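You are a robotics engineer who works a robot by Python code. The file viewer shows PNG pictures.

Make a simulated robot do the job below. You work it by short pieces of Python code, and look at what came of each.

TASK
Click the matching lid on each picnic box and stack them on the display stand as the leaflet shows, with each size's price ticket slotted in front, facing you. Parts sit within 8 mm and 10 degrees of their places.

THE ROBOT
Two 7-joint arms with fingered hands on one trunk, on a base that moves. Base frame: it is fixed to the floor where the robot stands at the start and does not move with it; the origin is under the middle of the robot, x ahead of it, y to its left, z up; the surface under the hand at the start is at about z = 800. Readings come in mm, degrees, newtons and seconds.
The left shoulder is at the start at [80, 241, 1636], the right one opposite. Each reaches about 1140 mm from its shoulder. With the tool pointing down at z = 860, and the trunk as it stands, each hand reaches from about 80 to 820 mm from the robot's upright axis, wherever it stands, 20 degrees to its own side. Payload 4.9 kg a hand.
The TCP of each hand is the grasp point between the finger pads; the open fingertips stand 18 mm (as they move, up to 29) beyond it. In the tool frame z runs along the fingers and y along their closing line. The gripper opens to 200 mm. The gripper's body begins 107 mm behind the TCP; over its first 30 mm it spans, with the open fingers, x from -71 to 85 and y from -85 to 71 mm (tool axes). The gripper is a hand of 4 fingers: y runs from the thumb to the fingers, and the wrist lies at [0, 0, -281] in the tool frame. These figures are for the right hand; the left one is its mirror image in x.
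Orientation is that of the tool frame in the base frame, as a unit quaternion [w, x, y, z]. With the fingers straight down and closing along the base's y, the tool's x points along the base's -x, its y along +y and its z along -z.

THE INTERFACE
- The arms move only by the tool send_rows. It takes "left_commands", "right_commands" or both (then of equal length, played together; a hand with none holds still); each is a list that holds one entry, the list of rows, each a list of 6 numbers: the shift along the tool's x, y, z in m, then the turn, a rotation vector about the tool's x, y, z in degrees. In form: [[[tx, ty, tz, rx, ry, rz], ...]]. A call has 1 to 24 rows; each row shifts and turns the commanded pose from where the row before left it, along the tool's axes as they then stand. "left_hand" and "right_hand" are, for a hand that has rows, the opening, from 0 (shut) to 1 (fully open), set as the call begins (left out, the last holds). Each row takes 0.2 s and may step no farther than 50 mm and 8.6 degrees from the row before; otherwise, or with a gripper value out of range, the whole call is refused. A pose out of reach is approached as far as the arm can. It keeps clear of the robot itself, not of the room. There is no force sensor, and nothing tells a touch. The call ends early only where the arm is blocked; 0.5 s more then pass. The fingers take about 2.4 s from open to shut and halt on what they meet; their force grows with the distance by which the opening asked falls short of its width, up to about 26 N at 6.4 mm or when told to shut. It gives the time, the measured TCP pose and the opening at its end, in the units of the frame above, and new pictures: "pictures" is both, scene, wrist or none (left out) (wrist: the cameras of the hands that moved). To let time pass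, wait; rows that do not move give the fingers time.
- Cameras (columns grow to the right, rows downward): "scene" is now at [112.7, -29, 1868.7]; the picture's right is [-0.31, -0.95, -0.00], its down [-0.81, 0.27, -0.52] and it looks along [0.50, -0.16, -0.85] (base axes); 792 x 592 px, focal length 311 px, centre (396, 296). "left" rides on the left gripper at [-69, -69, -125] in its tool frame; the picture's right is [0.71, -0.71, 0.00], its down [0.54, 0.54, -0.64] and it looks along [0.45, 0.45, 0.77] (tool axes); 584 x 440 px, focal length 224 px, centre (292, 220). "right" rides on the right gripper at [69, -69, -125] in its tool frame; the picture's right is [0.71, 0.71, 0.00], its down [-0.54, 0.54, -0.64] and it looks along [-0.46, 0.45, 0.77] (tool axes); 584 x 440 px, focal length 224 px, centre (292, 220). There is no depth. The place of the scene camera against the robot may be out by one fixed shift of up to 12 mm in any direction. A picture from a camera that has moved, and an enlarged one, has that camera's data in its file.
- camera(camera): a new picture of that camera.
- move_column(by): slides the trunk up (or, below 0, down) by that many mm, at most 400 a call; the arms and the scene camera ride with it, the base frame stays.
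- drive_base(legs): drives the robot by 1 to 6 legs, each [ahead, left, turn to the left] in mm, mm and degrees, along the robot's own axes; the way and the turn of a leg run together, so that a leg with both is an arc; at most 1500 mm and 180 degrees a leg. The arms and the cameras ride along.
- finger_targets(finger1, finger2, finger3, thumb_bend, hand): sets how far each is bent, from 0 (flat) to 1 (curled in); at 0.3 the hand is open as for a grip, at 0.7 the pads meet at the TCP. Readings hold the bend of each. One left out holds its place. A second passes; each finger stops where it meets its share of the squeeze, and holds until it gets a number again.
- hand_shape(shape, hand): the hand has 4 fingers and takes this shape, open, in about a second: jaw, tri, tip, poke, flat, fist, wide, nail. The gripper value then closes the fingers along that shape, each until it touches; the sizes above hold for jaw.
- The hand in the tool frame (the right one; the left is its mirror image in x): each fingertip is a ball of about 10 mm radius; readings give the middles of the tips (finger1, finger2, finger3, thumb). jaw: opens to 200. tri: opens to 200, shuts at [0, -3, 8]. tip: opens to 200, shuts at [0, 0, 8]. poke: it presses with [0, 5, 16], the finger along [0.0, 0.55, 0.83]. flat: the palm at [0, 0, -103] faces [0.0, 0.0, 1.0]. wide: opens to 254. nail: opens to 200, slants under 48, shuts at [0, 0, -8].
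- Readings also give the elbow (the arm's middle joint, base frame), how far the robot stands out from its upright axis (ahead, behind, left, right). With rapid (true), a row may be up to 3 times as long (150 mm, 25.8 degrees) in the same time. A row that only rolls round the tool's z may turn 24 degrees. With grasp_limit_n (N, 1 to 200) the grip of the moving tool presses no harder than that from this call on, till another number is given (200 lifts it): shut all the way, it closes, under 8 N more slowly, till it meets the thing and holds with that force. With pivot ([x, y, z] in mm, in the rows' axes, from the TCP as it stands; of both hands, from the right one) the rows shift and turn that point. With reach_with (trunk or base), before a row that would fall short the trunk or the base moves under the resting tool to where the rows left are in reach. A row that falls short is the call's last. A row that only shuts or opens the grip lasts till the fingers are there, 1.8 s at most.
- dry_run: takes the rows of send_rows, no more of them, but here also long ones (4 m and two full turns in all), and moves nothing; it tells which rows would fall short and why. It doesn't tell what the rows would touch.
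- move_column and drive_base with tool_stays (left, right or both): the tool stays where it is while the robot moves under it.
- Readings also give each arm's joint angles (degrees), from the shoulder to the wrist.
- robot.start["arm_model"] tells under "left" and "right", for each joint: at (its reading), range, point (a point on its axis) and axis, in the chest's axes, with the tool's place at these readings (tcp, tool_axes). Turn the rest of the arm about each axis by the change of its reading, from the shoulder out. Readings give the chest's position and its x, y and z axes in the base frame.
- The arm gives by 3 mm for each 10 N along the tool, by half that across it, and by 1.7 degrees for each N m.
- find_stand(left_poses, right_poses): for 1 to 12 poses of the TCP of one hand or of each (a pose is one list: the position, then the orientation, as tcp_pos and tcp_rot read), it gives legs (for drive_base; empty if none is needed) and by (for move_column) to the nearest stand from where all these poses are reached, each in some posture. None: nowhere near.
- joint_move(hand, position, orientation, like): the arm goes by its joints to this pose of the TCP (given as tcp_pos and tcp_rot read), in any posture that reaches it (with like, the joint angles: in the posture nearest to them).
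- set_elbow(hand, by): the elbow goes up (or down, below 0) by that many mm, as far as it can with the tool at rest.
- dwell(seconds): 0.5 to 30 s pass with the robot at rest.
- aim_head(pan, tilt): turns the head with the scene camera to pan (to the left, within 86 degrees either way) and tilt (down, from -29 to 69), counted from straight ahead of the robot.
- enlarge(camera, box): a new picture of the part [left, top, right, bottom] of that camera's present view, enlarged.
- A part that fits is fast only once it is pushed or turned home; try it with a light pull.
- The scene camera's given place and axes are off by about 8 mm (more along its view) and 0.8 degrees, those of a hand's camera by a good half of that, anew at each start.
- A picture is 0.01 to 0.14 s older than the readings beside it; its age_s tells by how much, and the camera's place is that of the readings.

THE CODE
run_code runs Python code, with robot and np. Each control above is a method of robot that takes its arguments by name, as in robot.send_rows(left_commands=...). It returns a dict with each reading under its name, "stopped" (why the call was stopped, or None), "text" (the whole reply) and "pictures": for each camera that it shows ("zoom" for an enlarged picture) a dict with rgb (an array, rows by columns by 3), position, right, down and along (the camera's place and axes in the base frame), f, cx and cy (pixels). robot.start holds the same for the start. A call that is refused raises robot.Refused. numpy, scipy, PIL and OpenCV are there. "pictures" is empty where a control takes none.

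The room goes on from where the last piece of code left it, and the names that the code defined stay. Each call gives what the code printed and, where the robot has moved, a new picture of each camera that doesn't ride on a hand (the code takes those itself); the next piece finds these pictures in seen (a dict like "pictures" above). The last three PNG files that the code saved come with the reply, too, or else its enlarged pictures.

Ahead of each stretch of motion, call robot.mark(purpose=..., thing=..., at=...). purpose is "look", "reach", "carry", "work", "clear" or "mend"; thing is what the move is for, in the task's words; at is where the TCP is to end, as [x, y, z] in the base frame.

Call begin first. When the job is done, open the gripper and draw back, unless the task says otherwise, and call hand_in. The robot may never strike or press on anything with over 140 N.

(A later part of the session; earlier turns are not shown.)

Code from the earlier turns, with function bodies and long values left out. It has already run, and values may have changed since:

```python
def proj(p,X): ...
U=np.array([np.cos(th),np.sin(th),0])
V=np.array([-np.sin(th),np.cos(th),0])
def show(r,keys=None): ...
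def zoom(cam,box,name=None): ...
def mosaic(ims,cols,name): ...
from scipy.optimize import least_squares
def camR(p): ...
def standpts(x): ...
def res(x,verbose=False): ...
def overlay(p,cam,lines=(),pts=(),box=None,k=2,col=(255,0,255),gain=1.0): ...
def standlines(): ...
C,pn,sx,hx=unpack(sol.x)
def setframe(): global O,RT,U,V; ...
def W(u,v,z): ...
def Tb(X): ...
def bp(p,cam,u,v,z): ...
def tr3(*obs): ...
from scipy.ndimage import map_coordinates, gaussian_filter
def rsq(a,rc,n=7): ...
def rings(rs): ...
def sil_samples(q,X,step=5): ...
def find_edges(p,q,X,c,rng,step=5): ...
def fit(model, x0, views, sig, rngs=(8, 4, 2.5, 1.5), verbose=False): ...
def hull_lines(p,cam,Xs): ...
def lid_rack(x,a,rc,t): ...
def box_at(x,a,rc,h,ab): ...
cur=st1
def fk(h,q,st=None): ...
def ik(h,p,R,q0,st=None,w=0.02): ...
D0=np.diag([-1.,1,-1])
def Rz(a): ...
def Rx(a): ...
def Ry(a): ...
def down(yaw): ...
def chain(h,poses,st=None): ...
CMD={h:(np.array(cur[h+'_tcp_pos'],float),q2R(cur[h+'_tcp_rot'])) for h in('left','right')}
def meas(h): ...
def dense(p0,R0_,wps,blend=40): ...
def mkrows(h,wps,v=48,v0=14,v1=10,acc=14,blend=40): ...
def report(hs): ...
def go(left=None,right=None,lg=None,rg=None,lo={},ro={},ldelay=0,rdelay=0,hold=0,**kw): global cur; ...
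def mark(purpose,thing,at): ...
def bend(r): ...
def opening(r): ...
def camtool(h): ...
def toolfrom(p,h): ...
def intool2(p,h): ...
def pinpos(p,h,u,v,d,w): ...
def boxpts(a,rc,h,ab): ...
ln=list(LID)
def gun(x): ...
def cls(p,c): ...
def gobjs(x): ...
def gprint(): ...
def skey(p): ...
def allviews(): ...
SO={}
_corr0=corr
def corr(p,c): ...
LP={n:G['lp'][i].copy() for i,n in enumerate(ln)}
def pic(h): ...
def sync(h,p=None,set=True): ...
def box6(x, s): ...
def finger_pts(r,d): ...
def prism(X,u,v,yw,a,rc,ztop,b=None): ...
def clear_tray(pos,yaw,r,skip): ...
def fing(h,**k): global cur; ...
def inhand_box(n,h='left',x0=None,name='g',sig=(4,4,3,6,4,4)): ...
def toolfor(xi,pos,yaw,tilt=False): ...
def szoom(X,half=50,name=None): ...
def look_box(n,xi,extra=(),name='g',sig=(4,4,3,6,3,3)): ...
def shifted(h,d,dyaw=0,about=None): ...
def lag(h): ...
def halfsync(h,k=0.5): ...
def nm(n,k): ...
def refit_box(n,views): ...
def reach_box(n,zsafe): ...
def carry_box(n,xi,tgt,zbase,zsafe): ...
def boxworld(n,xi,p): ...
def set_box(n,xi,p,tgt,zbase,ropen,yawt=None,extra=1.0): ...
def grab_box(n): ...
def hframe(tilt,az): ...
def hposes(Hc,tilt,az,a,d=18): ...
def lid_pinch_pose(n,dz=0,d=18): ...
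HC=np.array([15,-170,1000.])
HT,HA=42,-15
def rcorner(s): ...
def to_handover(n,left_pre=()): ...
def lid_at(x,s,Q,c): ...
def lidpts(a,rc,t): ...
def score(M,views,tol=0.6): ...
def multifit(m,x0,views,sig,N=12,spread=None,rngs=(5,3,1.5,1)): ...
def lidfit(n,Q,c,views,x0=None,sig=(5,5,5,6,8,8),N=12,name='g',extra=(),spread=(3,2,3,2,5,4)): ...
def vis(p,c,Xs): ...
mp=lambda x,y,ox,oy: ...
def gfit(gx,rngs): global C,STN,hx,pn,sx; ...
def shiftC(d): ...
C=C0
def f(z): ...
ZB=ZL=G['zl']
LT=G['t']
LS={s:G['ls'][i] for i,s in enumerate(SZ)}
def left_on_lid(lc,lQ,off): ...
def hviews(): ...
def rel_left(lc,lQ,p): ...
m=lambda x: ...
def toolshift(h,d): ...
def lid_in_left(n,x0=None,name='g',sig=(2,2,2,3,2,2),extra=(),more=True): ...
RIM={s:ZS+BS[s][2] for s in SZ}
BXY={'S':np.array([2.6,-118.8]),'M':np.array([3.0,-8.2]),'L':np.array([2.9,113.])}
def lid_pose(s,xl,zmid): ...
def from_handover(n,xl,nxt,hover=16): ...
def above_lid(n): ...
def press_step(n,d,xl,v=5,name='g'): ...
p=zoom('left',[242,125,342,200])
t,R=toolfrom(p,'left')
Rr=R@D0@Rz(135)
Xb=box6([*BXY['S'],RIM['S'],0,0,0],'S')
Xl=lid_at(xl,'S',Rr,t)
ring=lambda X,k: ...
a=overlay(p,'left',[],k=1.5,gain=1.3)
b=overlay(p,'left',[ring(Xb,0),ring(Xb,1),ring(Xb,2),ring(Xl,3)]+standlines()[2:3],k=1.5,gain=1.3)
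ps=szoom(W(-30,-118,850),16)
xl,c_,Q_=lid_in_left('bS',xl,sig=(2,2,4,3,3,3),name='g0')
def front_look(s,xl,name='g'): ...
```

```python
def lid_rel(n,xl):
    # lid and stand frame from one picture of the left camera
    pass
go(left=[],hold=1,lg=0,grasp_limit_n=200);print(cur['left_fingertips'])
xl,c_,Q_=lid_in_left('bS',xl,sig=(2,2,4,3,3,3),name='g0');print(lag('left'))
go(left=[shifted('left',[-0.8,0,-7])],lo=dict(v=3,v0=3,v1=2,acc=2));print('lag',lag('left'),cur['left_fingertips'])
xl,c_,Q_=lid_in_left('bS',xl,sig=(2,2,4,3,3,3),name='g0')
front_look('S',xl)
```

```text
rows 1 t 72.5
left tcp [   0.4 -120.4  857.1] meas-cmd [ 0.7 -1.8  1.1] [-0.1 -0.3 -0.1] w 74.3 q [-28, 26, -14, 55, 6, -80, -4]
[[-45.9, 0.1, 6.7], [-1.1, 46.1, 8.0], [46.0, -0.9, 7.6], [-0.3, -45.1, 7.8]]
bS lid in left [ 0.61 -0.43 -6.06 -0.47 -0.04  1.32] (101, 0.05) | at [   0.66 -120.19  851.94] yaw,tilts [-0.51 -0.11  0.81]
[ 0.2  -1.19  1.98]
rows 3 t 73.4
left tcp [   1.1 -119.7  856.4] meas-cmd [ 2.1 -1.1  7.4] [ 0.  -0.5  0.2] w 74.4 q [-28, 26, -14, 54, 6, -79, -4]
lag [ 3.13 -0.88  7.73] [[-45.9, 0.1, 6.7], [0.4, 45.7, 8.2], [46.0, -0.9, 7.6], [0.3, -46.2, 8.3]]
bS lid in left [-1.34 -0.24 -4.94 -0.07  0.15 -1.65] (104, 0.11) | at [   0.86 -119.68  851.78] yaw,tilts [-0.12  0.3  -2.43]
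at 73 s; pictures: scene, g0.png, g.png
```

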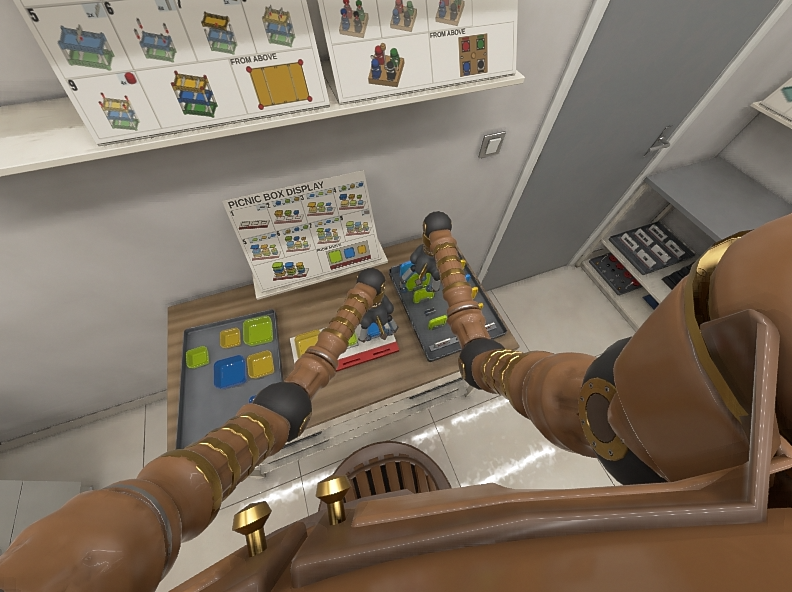

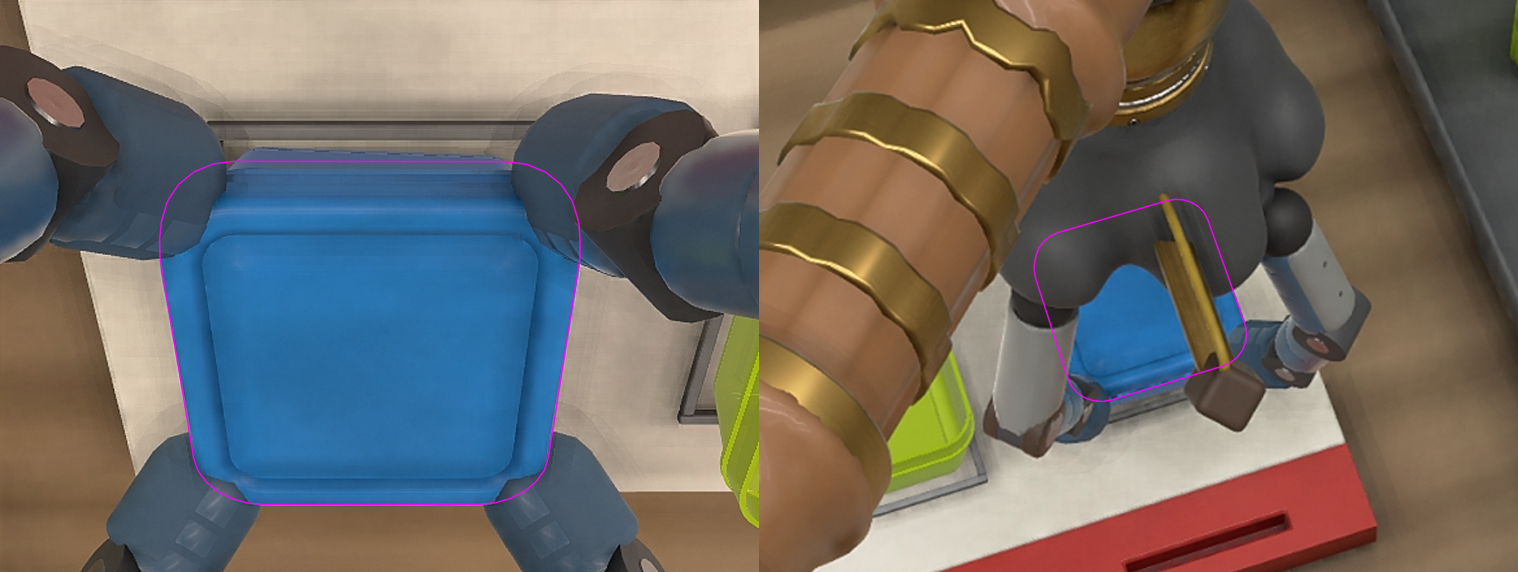

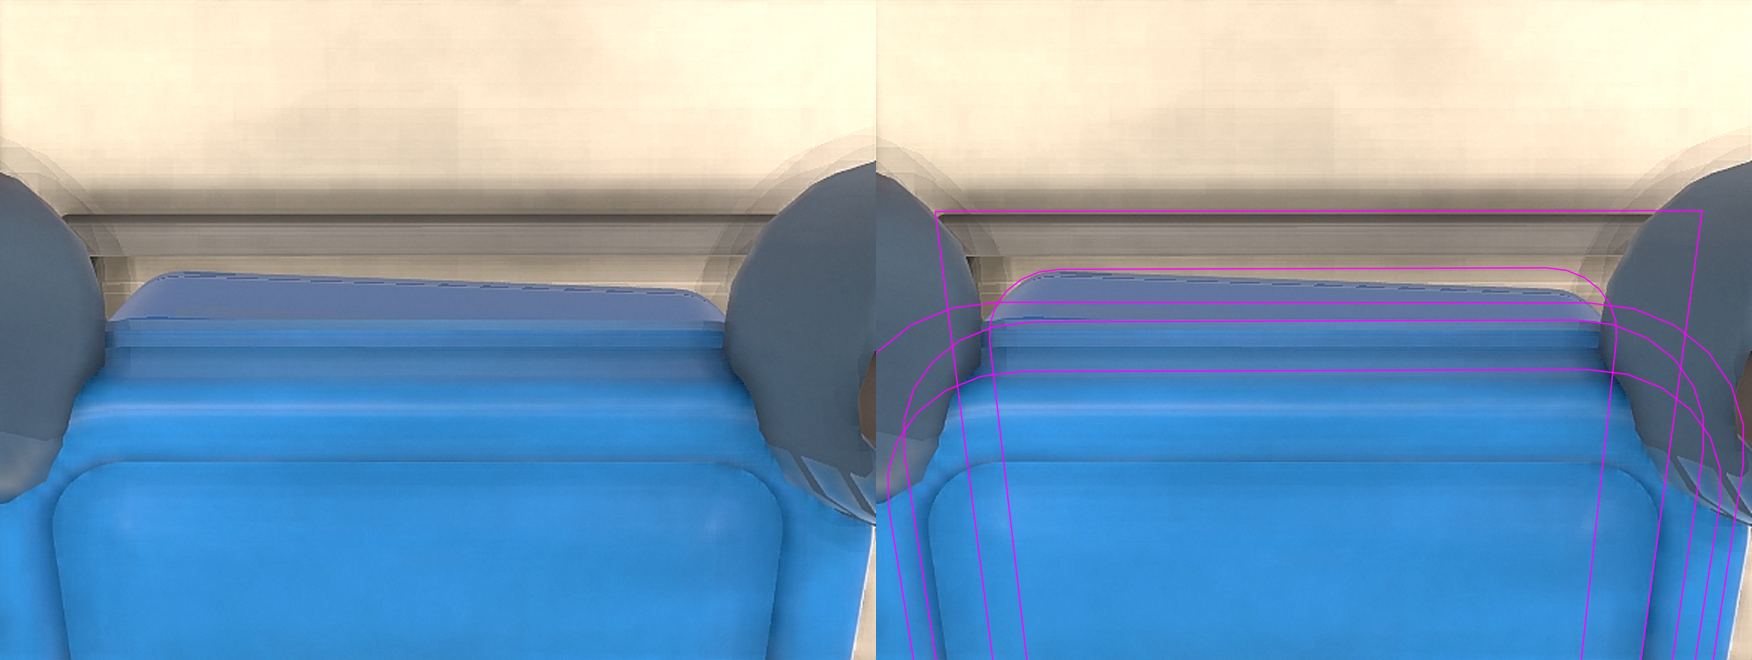

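```python
pA=zoom('left',[232,115,352,205])
mark('work','small blue lid',shifted('left',[0,0,11])[0])
go(left=[shifted('left',[1.5,0,7]),shifted('left',[1.5,0,11])],lo=dict(v=4,v0=4,v1=2,acc=2,blend=1));print('lag',lag('left'),cur['left_fingertips'])
pB=zoom('left',[232,115,352,205])
mosaic([overlay(p_,'left',[],k=1.5,gain=1.3) for p_ in(pA,pB)],2,'g')
```

```text
rows 4 t 74.4
left tcp [   0.5 -119.   857.8] meas-cmd [-0.  -0.4 -2.2] [ 0.1 -0.1 -0.1] w 74.3 q [-28, 26, -14, 56, 6, -80, -4]
lag [ 1.4   0.07 -1.84] [[-45.9, 0.1, 6.7], [0.4, 45.7, 8.2], [46.0, -0.9, 7.6], [0.3, -46.2, 8.3]]
at 74 s; pictures: scene, g.png
```

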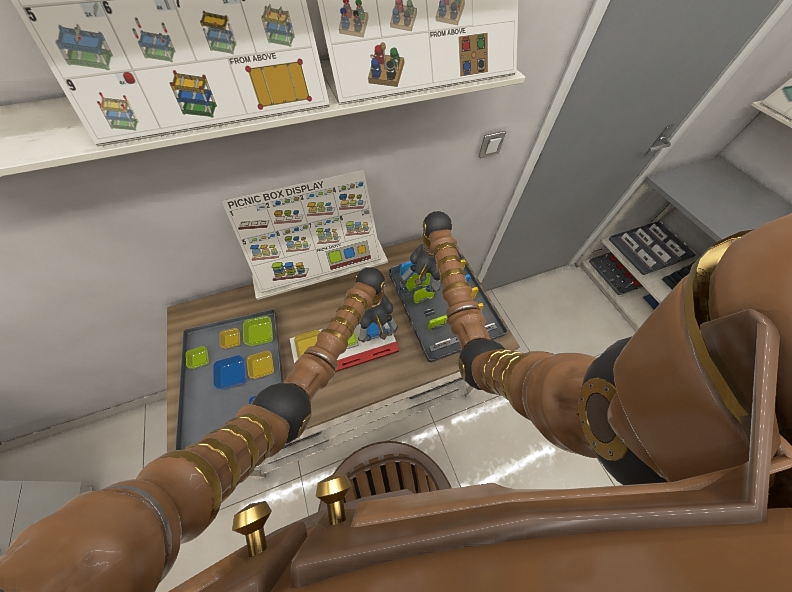

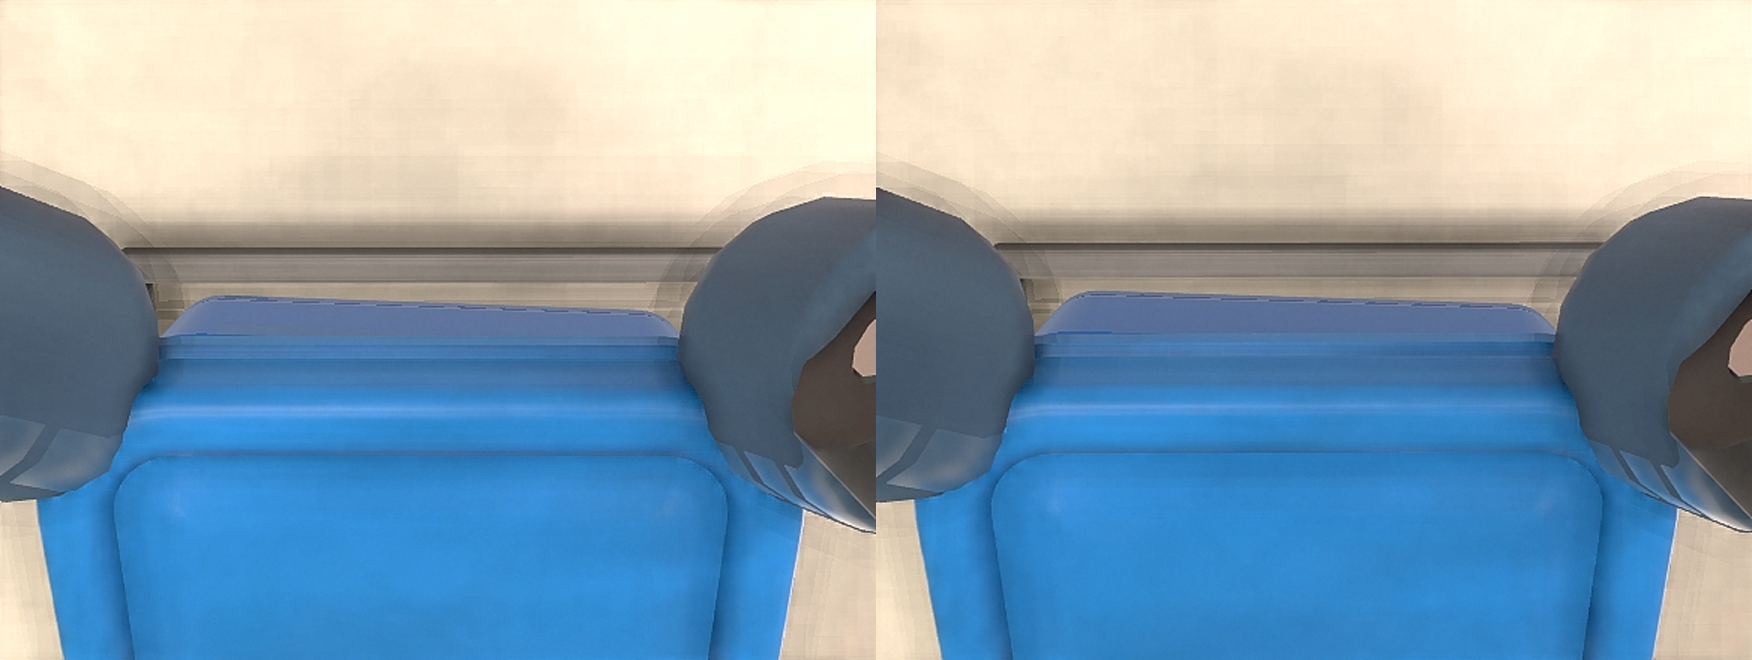

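```python
go(left=[shifted('left',[0,0,6])],lo=dict(v=3,v0=3,v1=2,acc=2));print('lag',lag('left'),cur['left_fingertips'])
pB=zoom('left',[232,115,352,205])
mosaic([overlay(p_,'left',[],k=1.5,gain=1.3) for p_ in(pA,pB)],2,'g')
```

```text
rows 3 t 75.3
left tcp [   0.2 -118.9  864.5] meas-cmd [-0.3 -0.3 -1.5] [ 0.1  0.  -0.1] w 74.4 q [-28, 26, -14, 57, 6, -81, -4]
lag [ 1.8  -0.34 -0.07] [[-45.9, 0.1, 6.7], [0.4, 45.7, 8.2], [46.0, -0.9, 7.6], [0.3, -46.2, 8.3]]
at 75 s; pictures: scene, g.png
```

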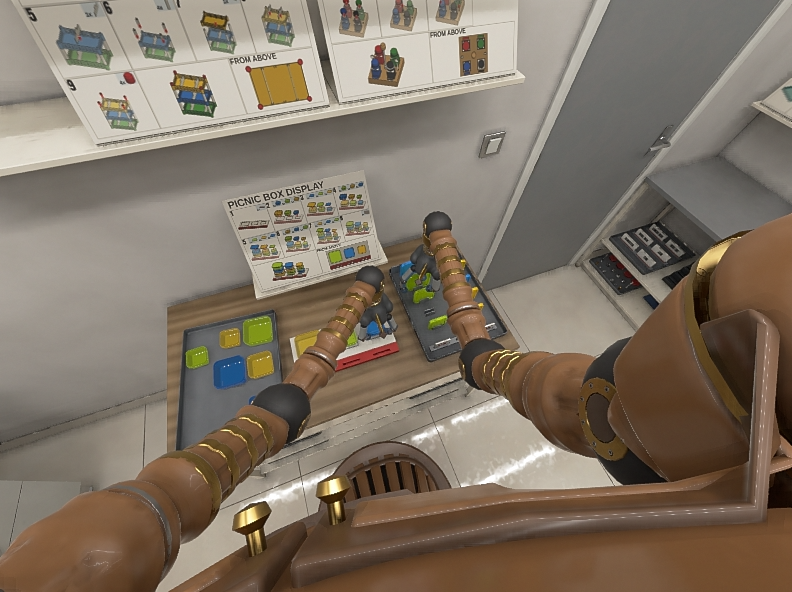

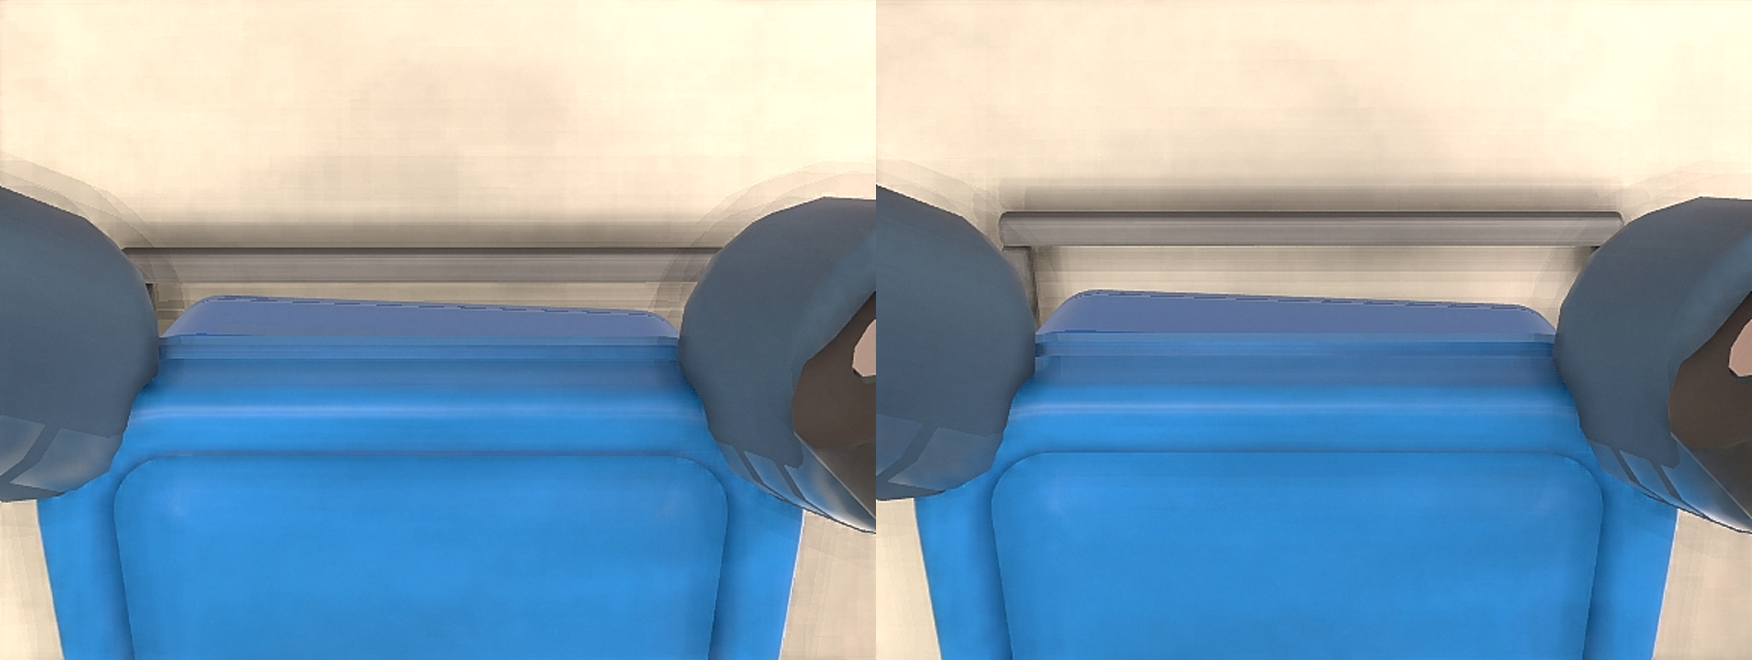

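```python
go(left=[shifted('left',[0,0.5,-9.5])],lo=dict(v=4,v0=4,v1=2,acc=2));print('lag',lag('left'))
mark('clear','small blue lid',shifted('left',[0,0,30])[0])
go(left=[],hold=1,lg=opening(58))
pA=zoom('left',[232,115,352,205])
go(left=[shifted('left',[0,0,28])],lo=dict(v=12,v0=8,v1=5,acc=5))
pB=zoom('left',[202,80,382,215]);ps=szoom(W(0,-118,850),25)
mosaic([overlay(pA,'left',[],k=1.5,gain=1.3),overlay(pB,'left',[],k=1.5,gain=1.3),overlay(ps,'scene',[],k=1.1,gain=1.2)],2,'g')
```

```text
rows 3 t 76.1
left tcp [   0.5 -118.4  857.8] meas-cmd [ 0.1 -0.4  1.3] [ 0.1 -0.1  0.1] w 74.4 q [-28, 26, -14, 55, 6, -80, -4]
lag [1.22 0.25 0.94]
rows 1 t 77.3
left tcp [   0.7 -118.1  854.9] meas-cmd [ 0.2 -0.  -1.6] [ 0.1  0.  -0.1] w 96.8 q [-28, 26, -14, 55, 6, -80, -4]
rows 4 t 78.5
left tcp [  -1.2 -118.2  883.7] meas-cmd [-1.7 -0.1 -0.8] [ 0.1  0.  -0.1] w 96.9 q [-27, 25, -14, 61, 6, -84, -4]
at 79 s; pictures: scene, g.png
```

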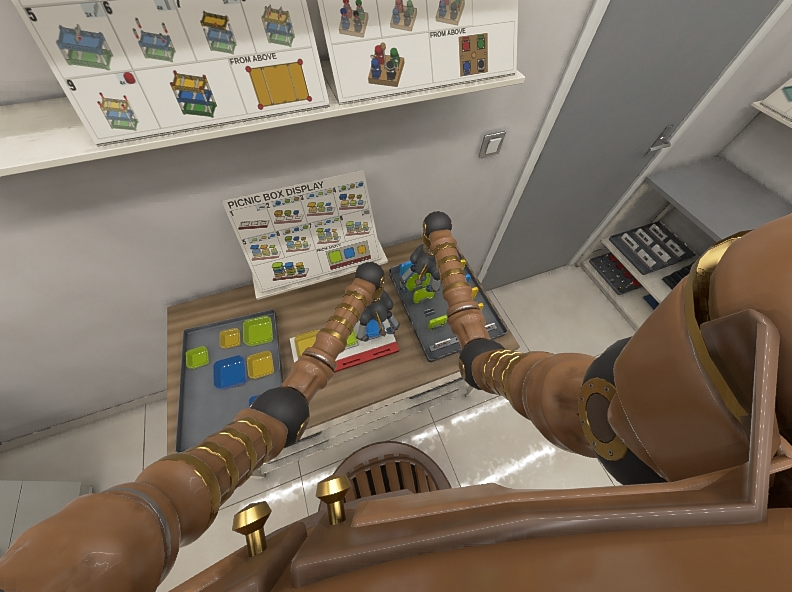

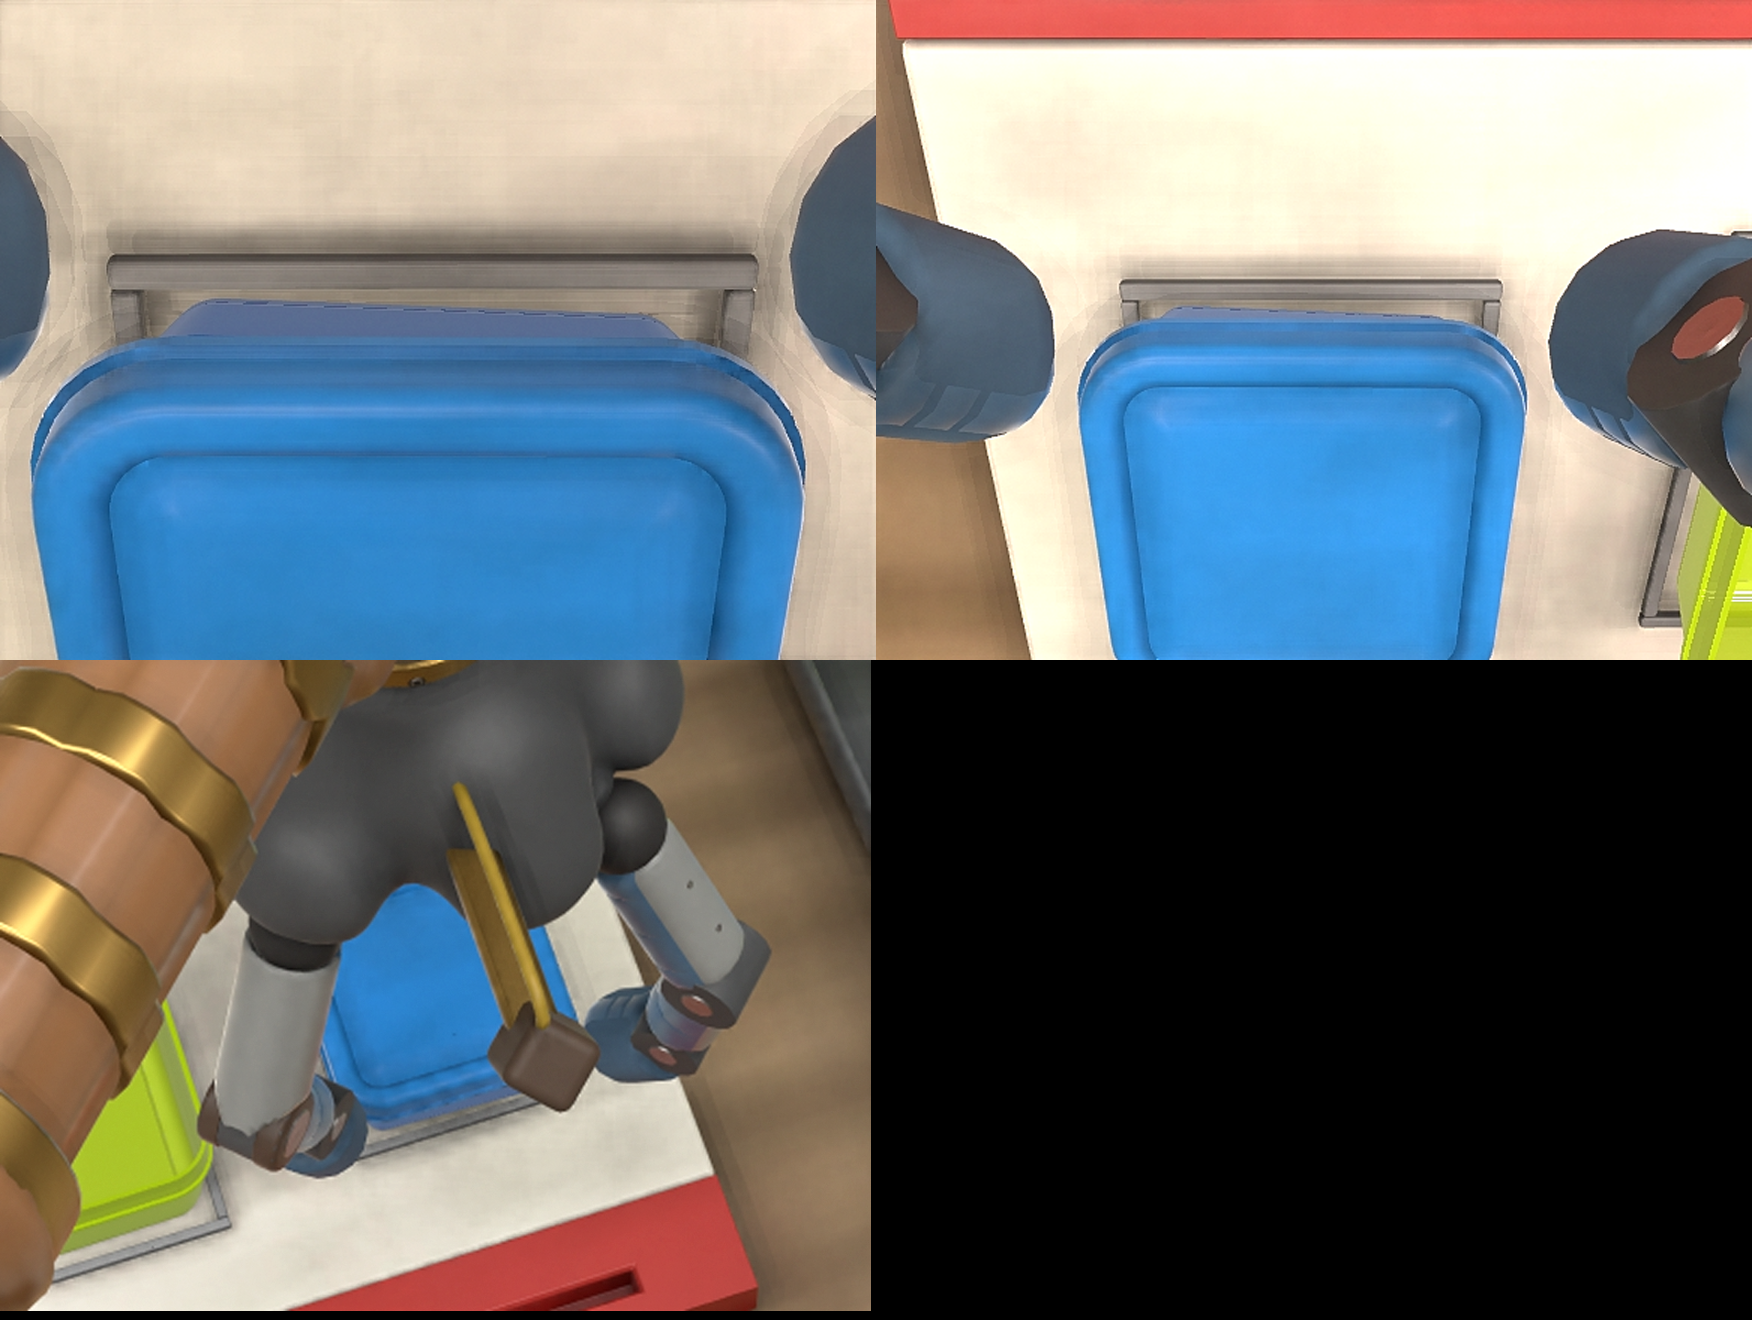

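```python
mark('work','small blue lid',W(2.5,-118,860))
go(left=[shifted('left',[1.5,0,-6])],lg=0,hold=4,lo=dict(v=1.5,v0=1.5,v1=1.5));print(cur['left_fingertips'],lag('left'))
pA=zoom('left',[232,105,352,195])
go(left=[shifted('left',[0,0,-9])],lo=dict(v=4,v0=4,v1=3));print(cur['left_fingertips'],lag('left'))
pB=zoom('left',[232,105,352,195])
go(left=[shifted('left',[-1,0,-11])],lo=dict(v=4,v0=4,v1=3));print(cur['left_fingertips'],lag('left'))
pC=zoom('left',[232,105,352,195])
mosaic([overlay(p_,'left',[],k=1.5,gain=1.3) for p_ in(pA,pB,pC)],2,'g')
```

```text
rows 9 t 80.8
left tcp [   1.6 -118.   876.1] meas-cmd [-0.4  0.  -2.4] [ 0.1  0.  -0.1] w 32.0 q [-27, 25, -14, 59, 6, -83, -4]
[[-29.3, -1.1, 8.9], [-0.1, 28.2, 9.1], [26.8, -0.5, 9.0], [0.1, -25.4, 8.3]] [-0.16 -0.51 -1.49]
rows 3 t 82.6
left tcp [   4.9 -118.9  874.1] meas-cmd [ 3.  -0.9  4.6] [ 0.1 -0.2  0.2] w 0.3 q [-27, 26, -14, 58, 6, -82, -4]
[[-10.4, 0.2, 8.4], [-0.5, 8.5, 8.3], [10.0, 1.1, 9.4], [0.9, -8.5, 8.9]] [2.32 0.13 4.08]
rows 4 t 85.0
left tcp [   4.2 -120.2  874.4] meas-cmd [ 3.2 -2.2 15.9] [-0.  -0.4  0.2] w 0.3 q [-28, 26, -14, 57, 6, -82, -4]
[[-10.6, 0.7, 9.0], [-0.5, 8.5, 8.3], [8.7, 0.7, 9.5], [0.9, -8.5, 8.9]] [ 4.69 -1.55 15.25]
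at 86 s; pictures: scene, g.png
```

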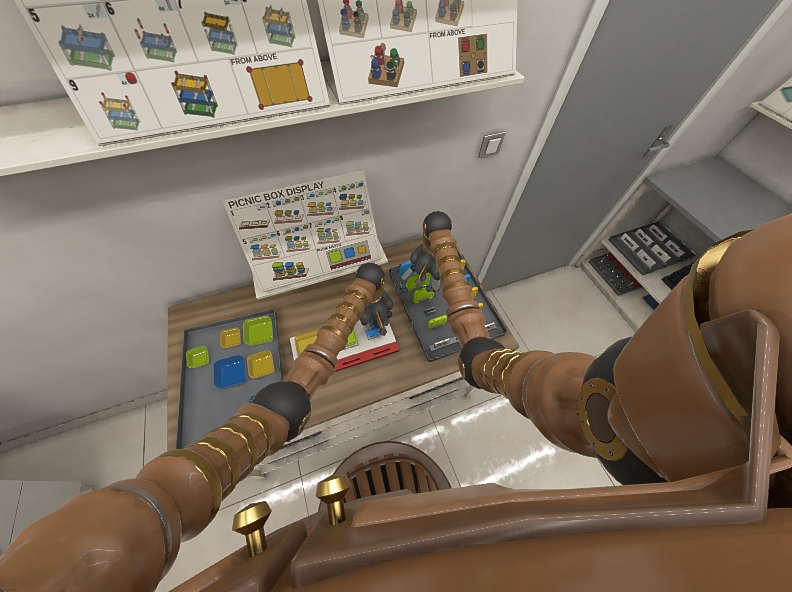

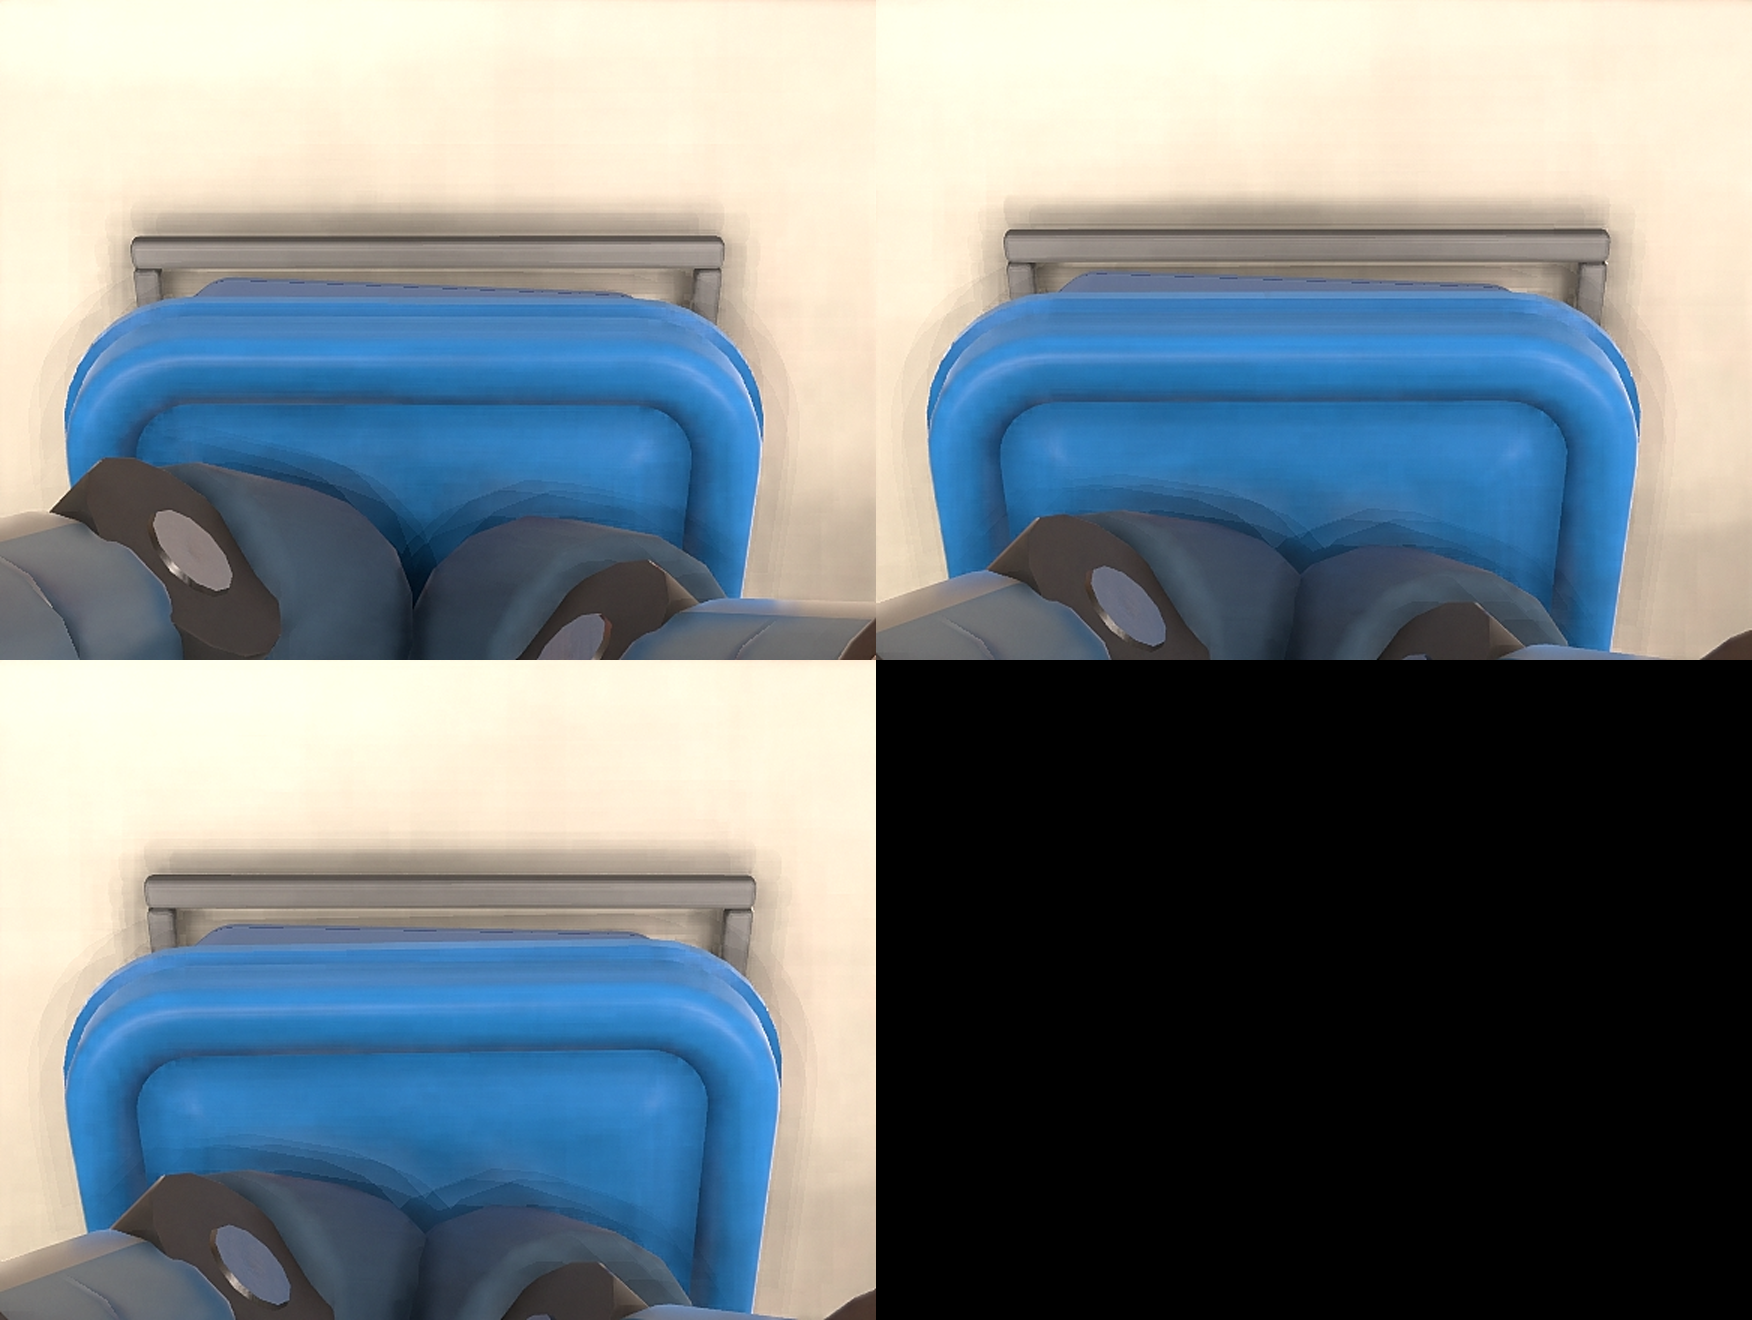

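```python
def right_down(n,left=None,lg=None,lo=dict(v=20,v0=8)):
    p=zoom('right',[170,80,414,264]);a,rc=LS[n[1]]
    x,e=fit(lambda x:[(n[0],lid_rack(x,a,rc,LT))],[*LP[n][:2],ZL+a,LP[n][2],0],[(p,'right')],[3,3,.5,1,1],rngs=(4,2,1));print(n,'lid was',LP[n],'now',x,e)
    assert np.abs(x[:2]-LP[n][:2]).max()<4
    LP[n][:2]=(LP[n][:2]+x[:2])/2;halfsync('right',.5)
    f=np.array(cur['right_fingertips']);assert 18<f[1,1]<25 and 18<-f[3,1]<25 and 76<f[0,0]<86,f
    mark('reach',nm(n,'lid'),lid_pinch_pose(n)[0])
    go(right=[lid_pinch_pose(n)],left=left,lg=lg,ro=dict(v=16,v0=10,v1=5,acc=5),lo=lo);l=lag('right');print('lag',l);assert l[2]<3.5
    fing('right',finger2=.72,thumb=.705)
def to_handover(n,left_pre=()):
    a=LS[n[1]][0];(pl_,Rl),_=hposes(HC,47,HA,a);_,(pr_,Rr)=hposes(HC,37,HA,a);nn=hframe(47,HA)[:,2]
    pr_=pr_+nn*3
    p0,R0_=CMD['right'];up=p0.copy();up[2]=max([ZL+2*LS[k[1]][0] for k in RACK if k!=n]+[850])+8+2*a-10
    mark('carry',nm(n,'lid'),pr_)
    go(right=[(p0+[0,0,30],R0_),(up,R0_),(pr_,Rr)],left=[*left_pre,(pl_+nn*45,Rl)],lg=opening(rcorner(n[1])+14),ro=dict(v0=8,acc=12,blend=30,v1=8),lo=dict(v=30,v1=6,acc=8,blend=30),ldelay=1)
    RACK.discard(n);show(cur,['fingertips'])
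def hviews(s='S'):
    w={'S':87,'M':100,'L':115}[s]
    return [(zoom('left',[292-w,175-w*.75,292+w,175+w*.75]),'left'),(zoom('right',[170,80,410,260]),'right'),(szoom(W(*HC),40),'scene')]
def measure_handover(n):
    views=hviews(n[1]);Q=hframe(47,HA)
    x,lc,lQ=lidfit(n,Q,W(*HC),views,N=6,spread=(1.5,2,3,2,6,2),sig=(5,5,8,6,10,8));rel_left(lc,lQ,views[0][0]);return lc,lQ,views
RACK=set(ln)-{'bS'}
mark('clear','small blue lid',W(2,-118,915))
right_down('gM',left=[shifted('left',[1,0,58])])
to_handover('gM',[(W(8,-100,985),down(-138))])
lc,lQ,views=measure_handover('gM')
```

```text
gM lid was [  69.24 -341.13    1.13] now [  68.81 -340.77  848.54    1.38   -0.24] (48, 0.05)
rows 5 t 89.3
left tcp [   0.6 -119.3  916.2] meas-cmd [-1.4 -1.3 -0.3] [-0.1  0.2  0. ] w 0.3 q [-27, 24, -14, 66, 6, -89, -4]
right tcp [  69.5 -340.5  879.8] meas-cmd [ 0.5  0.4 -1.2] [-0.1  0.1  0.3] w 69.4 q [18, 20, -12, 68, 4, -87, -10]
lag [ 1.4  -0.18 -0.53]
right bend [0.41, 0.71, 0.41, 0.7] tips [[80.8, -0.6, 9.4], [0.2, 7.3, 6.2], [-80.4, 0.5, 9.2], [-0.5, -11.6, 9.1]] w 67.2 None
rows 20 t 95.1
left tcp [  25.2 -132.9 1034.4] meas-cmd [ 0.2 -0.3 -1.7] [ 0.3 -0.1  0.1] w 114.6 q [-16, 21, -2, 75, 47, -90, -38]
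right tcp [   9.9 -193.2 1021.4] meas-cmd [ 1.1 -0.3 -0.2] [-0.4  0.2  0.2] w 67.1 q [2, 6, 20, 89, 51, -101, 88]
left_fingertips : [[-66.5, -0.6, 8.1], [-0.4, 67.3, 8.6], [66.8, 0.3, 8.2], [0.7, -66.4, 8.9]]
right_fingertips : [[80.8, -0.6, 9.4], [0.2, 7.3, 6.2], [-80.4, 0.5, 9.2], [0.5, -10.3, 9.7]]
   221.1 [-1.1  -0.03  0.29  0.43  3.05 -0.33] (191, 0.16)
   221.0 [-1.09 -0.03  0.28  0.4   3.04 -0.33] (190, 0.16)
   221.0 [-1.09 -0.03  0.28  0.4   3.04 -0.33] (190, 0.16)
lid in left hand (l,-e,n) [ -0.84   0.39 -51.48] angles z,x,y [ 0.38  2.87 -0.19]
at 95 s; pictures: scene, g.png
```

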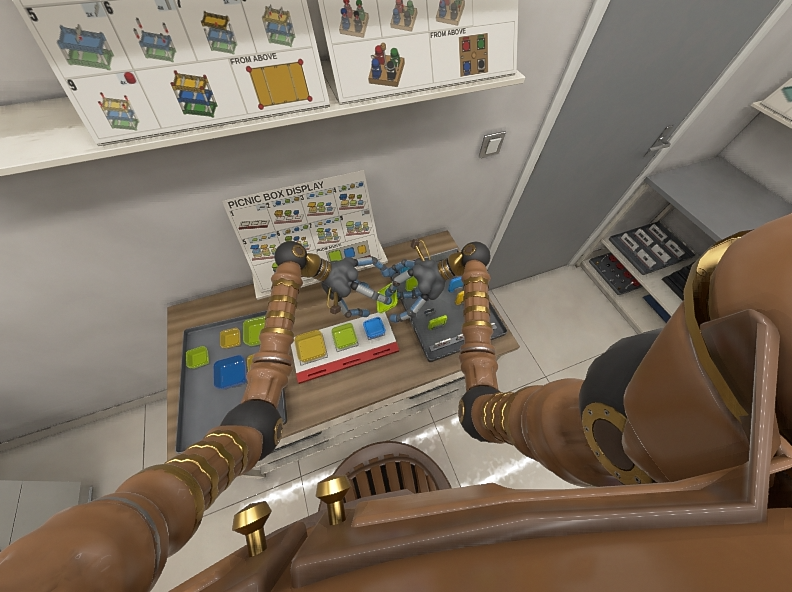

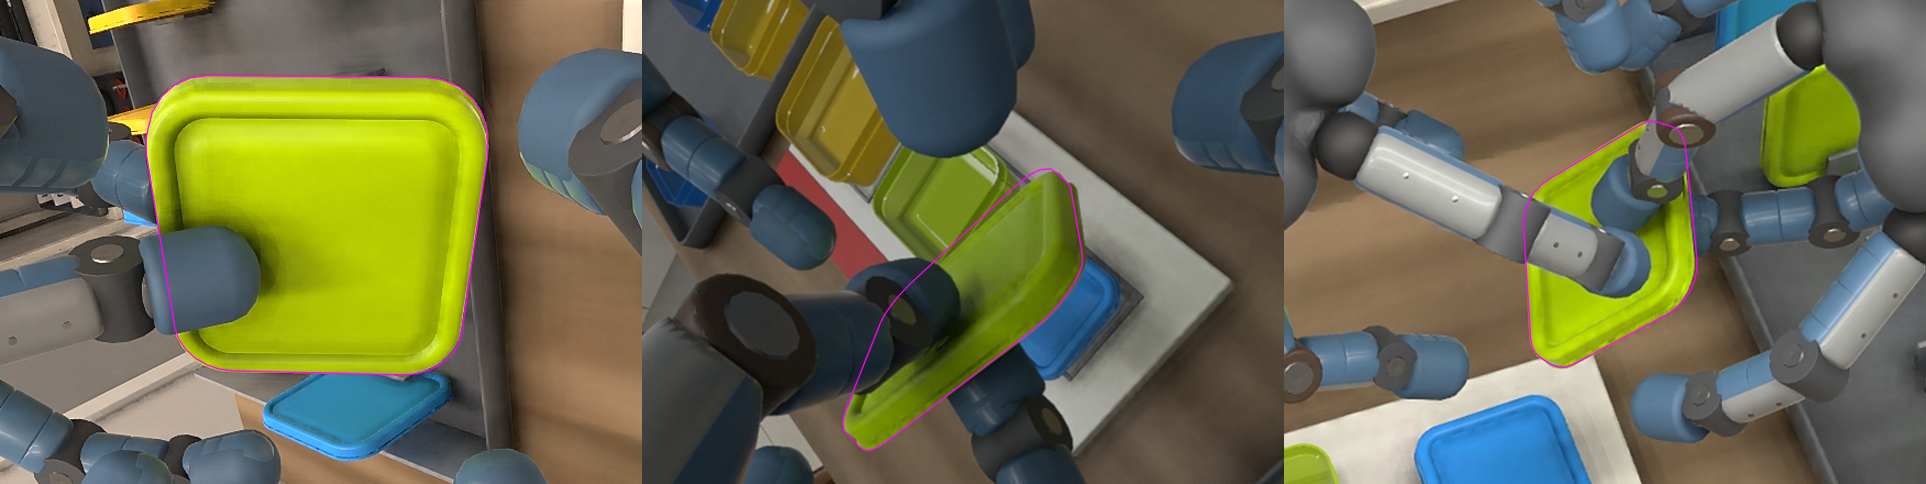

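```python
def stand_edges(campos):
    P=standpts(sx);E=[(P['wr'],P['wl'],U),(P['br'],P['bl'],-U),(P['wr'],P['br'],V),(P['wl'],P['bl'],-V)]
    for s in'sml':
        for a,b,nw in(('fr','fl',-U),('br','bl',U),('fr','br',-V),('fl','bl',V)):
            dz=-2 if (campos-P[s+a])@nw>0 else 0.5
            E.append((P[s+a]+[0,0,dz],P[s+b]+[0,0,dz],nw))
    return E
def refine(p,cam,verbose=True):
    SO.pop(skey(p),None);g=gaussian_filter(p['rgb'].astype(np.float32),(.8,.8,0));lum=g[...,1:].mean(2);Hh,Ww=lum.shape
    sat=(g.max(2)-g.min(2))/(g.max(2)+1);wl=np.percentile(lum[sat<0.25],90) if (sat<0.25).sum()>100 else 200
    o=np.zeros(6)
    for rg in(3.,1.8,1.):
        q=_corr0(p,C[cam]+o);obs=[]
        for A,B,nw in stand_edges(q['position']):
            for t in np.arange(2,np.linalg.norm(B-A)-2,3)/np.linalg.norm(B-A):
                X=A+t*(B-A);dist=(X-q['position'])@q['along']
                if dist<40: continue
                a,b,c=proj(q,[X,X+(B-A)/np.linalg.norm(B-A),X+nw]);d=(b-a)/np.linalg.norm(b-a);n=np.array([d[1],-d[0]]);n*=np.sign(n@(c-a));mmpx=dist/q['f']
                R_=max(2.5,rg/mmpx);ss=np.arange(-R_,R_+.01,.5);pts=a+ss[:,None]*n-.5
                if pts.min()<2 or pts[:,0].max()>Ww-3 or pts[:,1].max()>Hh-3: continue
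                pr=map_coordinates(lum,[pts[:,1],pts[:,0]],order=1);gr=np.diff(pr);k=gr.argmax()
                if k<1 or k>len(gr)-2 or gr[k]<wl*0.04: continue
                pw=a+(ss[k]+max(3,1.2/mmpx))*n-.5;pd=a+(ss[k]-max(2,.6/mmpx))*n-.5
                at=lambda im,x:map_coordinates(im,[[x[1]],[x[0]]],order=1,mode='nearest')[0]
                if at(lum,pw)<.62*wl or at(sat,pw)>.3: continue
                r_,g_,b_=[at(g[...,ch],pd) for ch in range(3)]
                if b_>r_*1.08 or (g_>r_*.82 and b_<g_*.55): continue
                lo,hi=max(0,k-3),min(len(gr),k+4);w=np.clip(gr[lo:hi],0,None)**3;s_=((ss[lo:hi]+.25)*w).sum()/w.sum()
                obs.append((X,n,a+s_*n,mmpx))
        if len(obs)<12: print('refine: few edges');return None
        X,n,e,mm=[np.array(v) for v in zip(*obs)]
        f=lambda o:np.r_[((proj(_corr0(p,C[cam]+o),X)-e)*n).sum(1)*mm/.5,o/[1.5,1.5,1.5,.08,.08,.08]]
        s=least_squares(f,o,loss='cauchy',f_scale=max(1,rg));o=s.x
    SO[skey(p)]=o
    if verbose: print('refine',cam,'shift',RT.T@camR(p)@o[:3],len(obs),round(float(np.median(np.abs(s.fun[:-6])))*.5,2))
    return o
psS=zoom('scene',[280,298,412,397]);refine(psS,'scene')
for n in('gM','yL'):
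    s=n[1];x,e=fit(lambda x:[(n[0].upper(),box6(x,s))],[*BXY[s],RIM[s],0,0,0],[(psS,'scene')],[3,3,.2,3,.1,.1],rngs=(3,2,1));print(n,x,e)
def take_lid(n,lc,lQ,up=1.0):
    halfsync('left',1);mark('reach',nm(n,'lid'),left_on_lid(lc,lQ,up)[0])
    go(left=[left_on_lid(lc,lQ,24),left_on_lid(lc,lQ,up)],lo=dict(v=16,v0=12,v1=3,acc=4,blend=12))
    xl,_,_=lid_in_left(n,[0,0,-9.5,0,0,0],more=False,name='g0',sig=(3,3,3,3,1,1))
    assert np.abs(xl[:2]).max()<3 and np.abs(xl[3:]).max()<3.5
    err=xl[2]+8.5+up
    if abs(err)>1.3: go(left=[shifted('left',RT.T@(lQ@[xl[0],xl[1],err]))],lo=dict(v=3,v0=3,v1=2))
    go(left=[],hold=1,lg=0,grasp_limit_n=200);print(cur['left_fingertips'])
    assert abs(cur['left_grip_width']-(2*rcorner(n[1])-13))<7,'grip width'
    mark('clear',nm(n,'lid'),toolshift('right',[0,0,-45])[0])
    fing('right',finger2=bend(21),thumb=bend(21))
    xl,_,_=lid_in_left(n,xl,more=False,name='g0',sig=(3,3,3,3,2,2))
    assert np.abs(xl[:2]).max()<3 and abs(xl[2]+9.5)<3.5 and np.abs(xl[3:]).max()<4
    return xl
xl=take_lid('gM',lc,lQ,1.2)
```

```text
refine scene shift [ 2.47 -0.11 -1.24] 387 0.11
gM [  4.14  -8.52 852.33   0.58  -0.    -0.  ] (96, 0.18)
yL [  4.06 112.22 856.44  -0.25   0.01  -0.01] (110, 0.11)
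rows 5 t 96.3
left tcp [  15.8 -162.5 1005.1] meas-cmd [ 0.2  0.5 -2.1] [-0.   0.3  0.1] w 114.6 q [-19, 21, -3, 71, 45, -86, -37]
gM lid in left [  0.21  -0.84 -10.23  -0.58  -0.95  -0.61] (82, 0.04) | at [  15.53 -168.16  999.37] yaw,tilts [-20.01 -43.47  13.53]
rows 1 t 98.0
left tcp [  15.9 -163.2 1005.9] meas-cmd [ 0.2 -0.2 -1.3] [-0.1  0.3  0.1] w 91.7 q [-19, 21, -3, 71, 45, -85, -37]
[[-54.2, 0.2, 8.7], [0.2, 56.6, 8.7], [55.0, 1.0, 8.8], [0.1, -53.9, 7.4]]
right bend [0.41, 0.65, 0.41, 0.65] tips [[80.8, -0.6, 9.4], [0.5, 22.3, 8.2], [-80.4, 0.5, 9.2], [-0.2, -22.9, 7.9]] w 69.7 None
gM lid in left [ 0.29 -0.68 -9.09 -0.49 -0.73 -0.58] (62, 0.05) | at [  14.14 -168.78  999.79] yaw,tilts [-19.89 -43.25  13.43]
at 99 s; pictures: scene, g0.png
```

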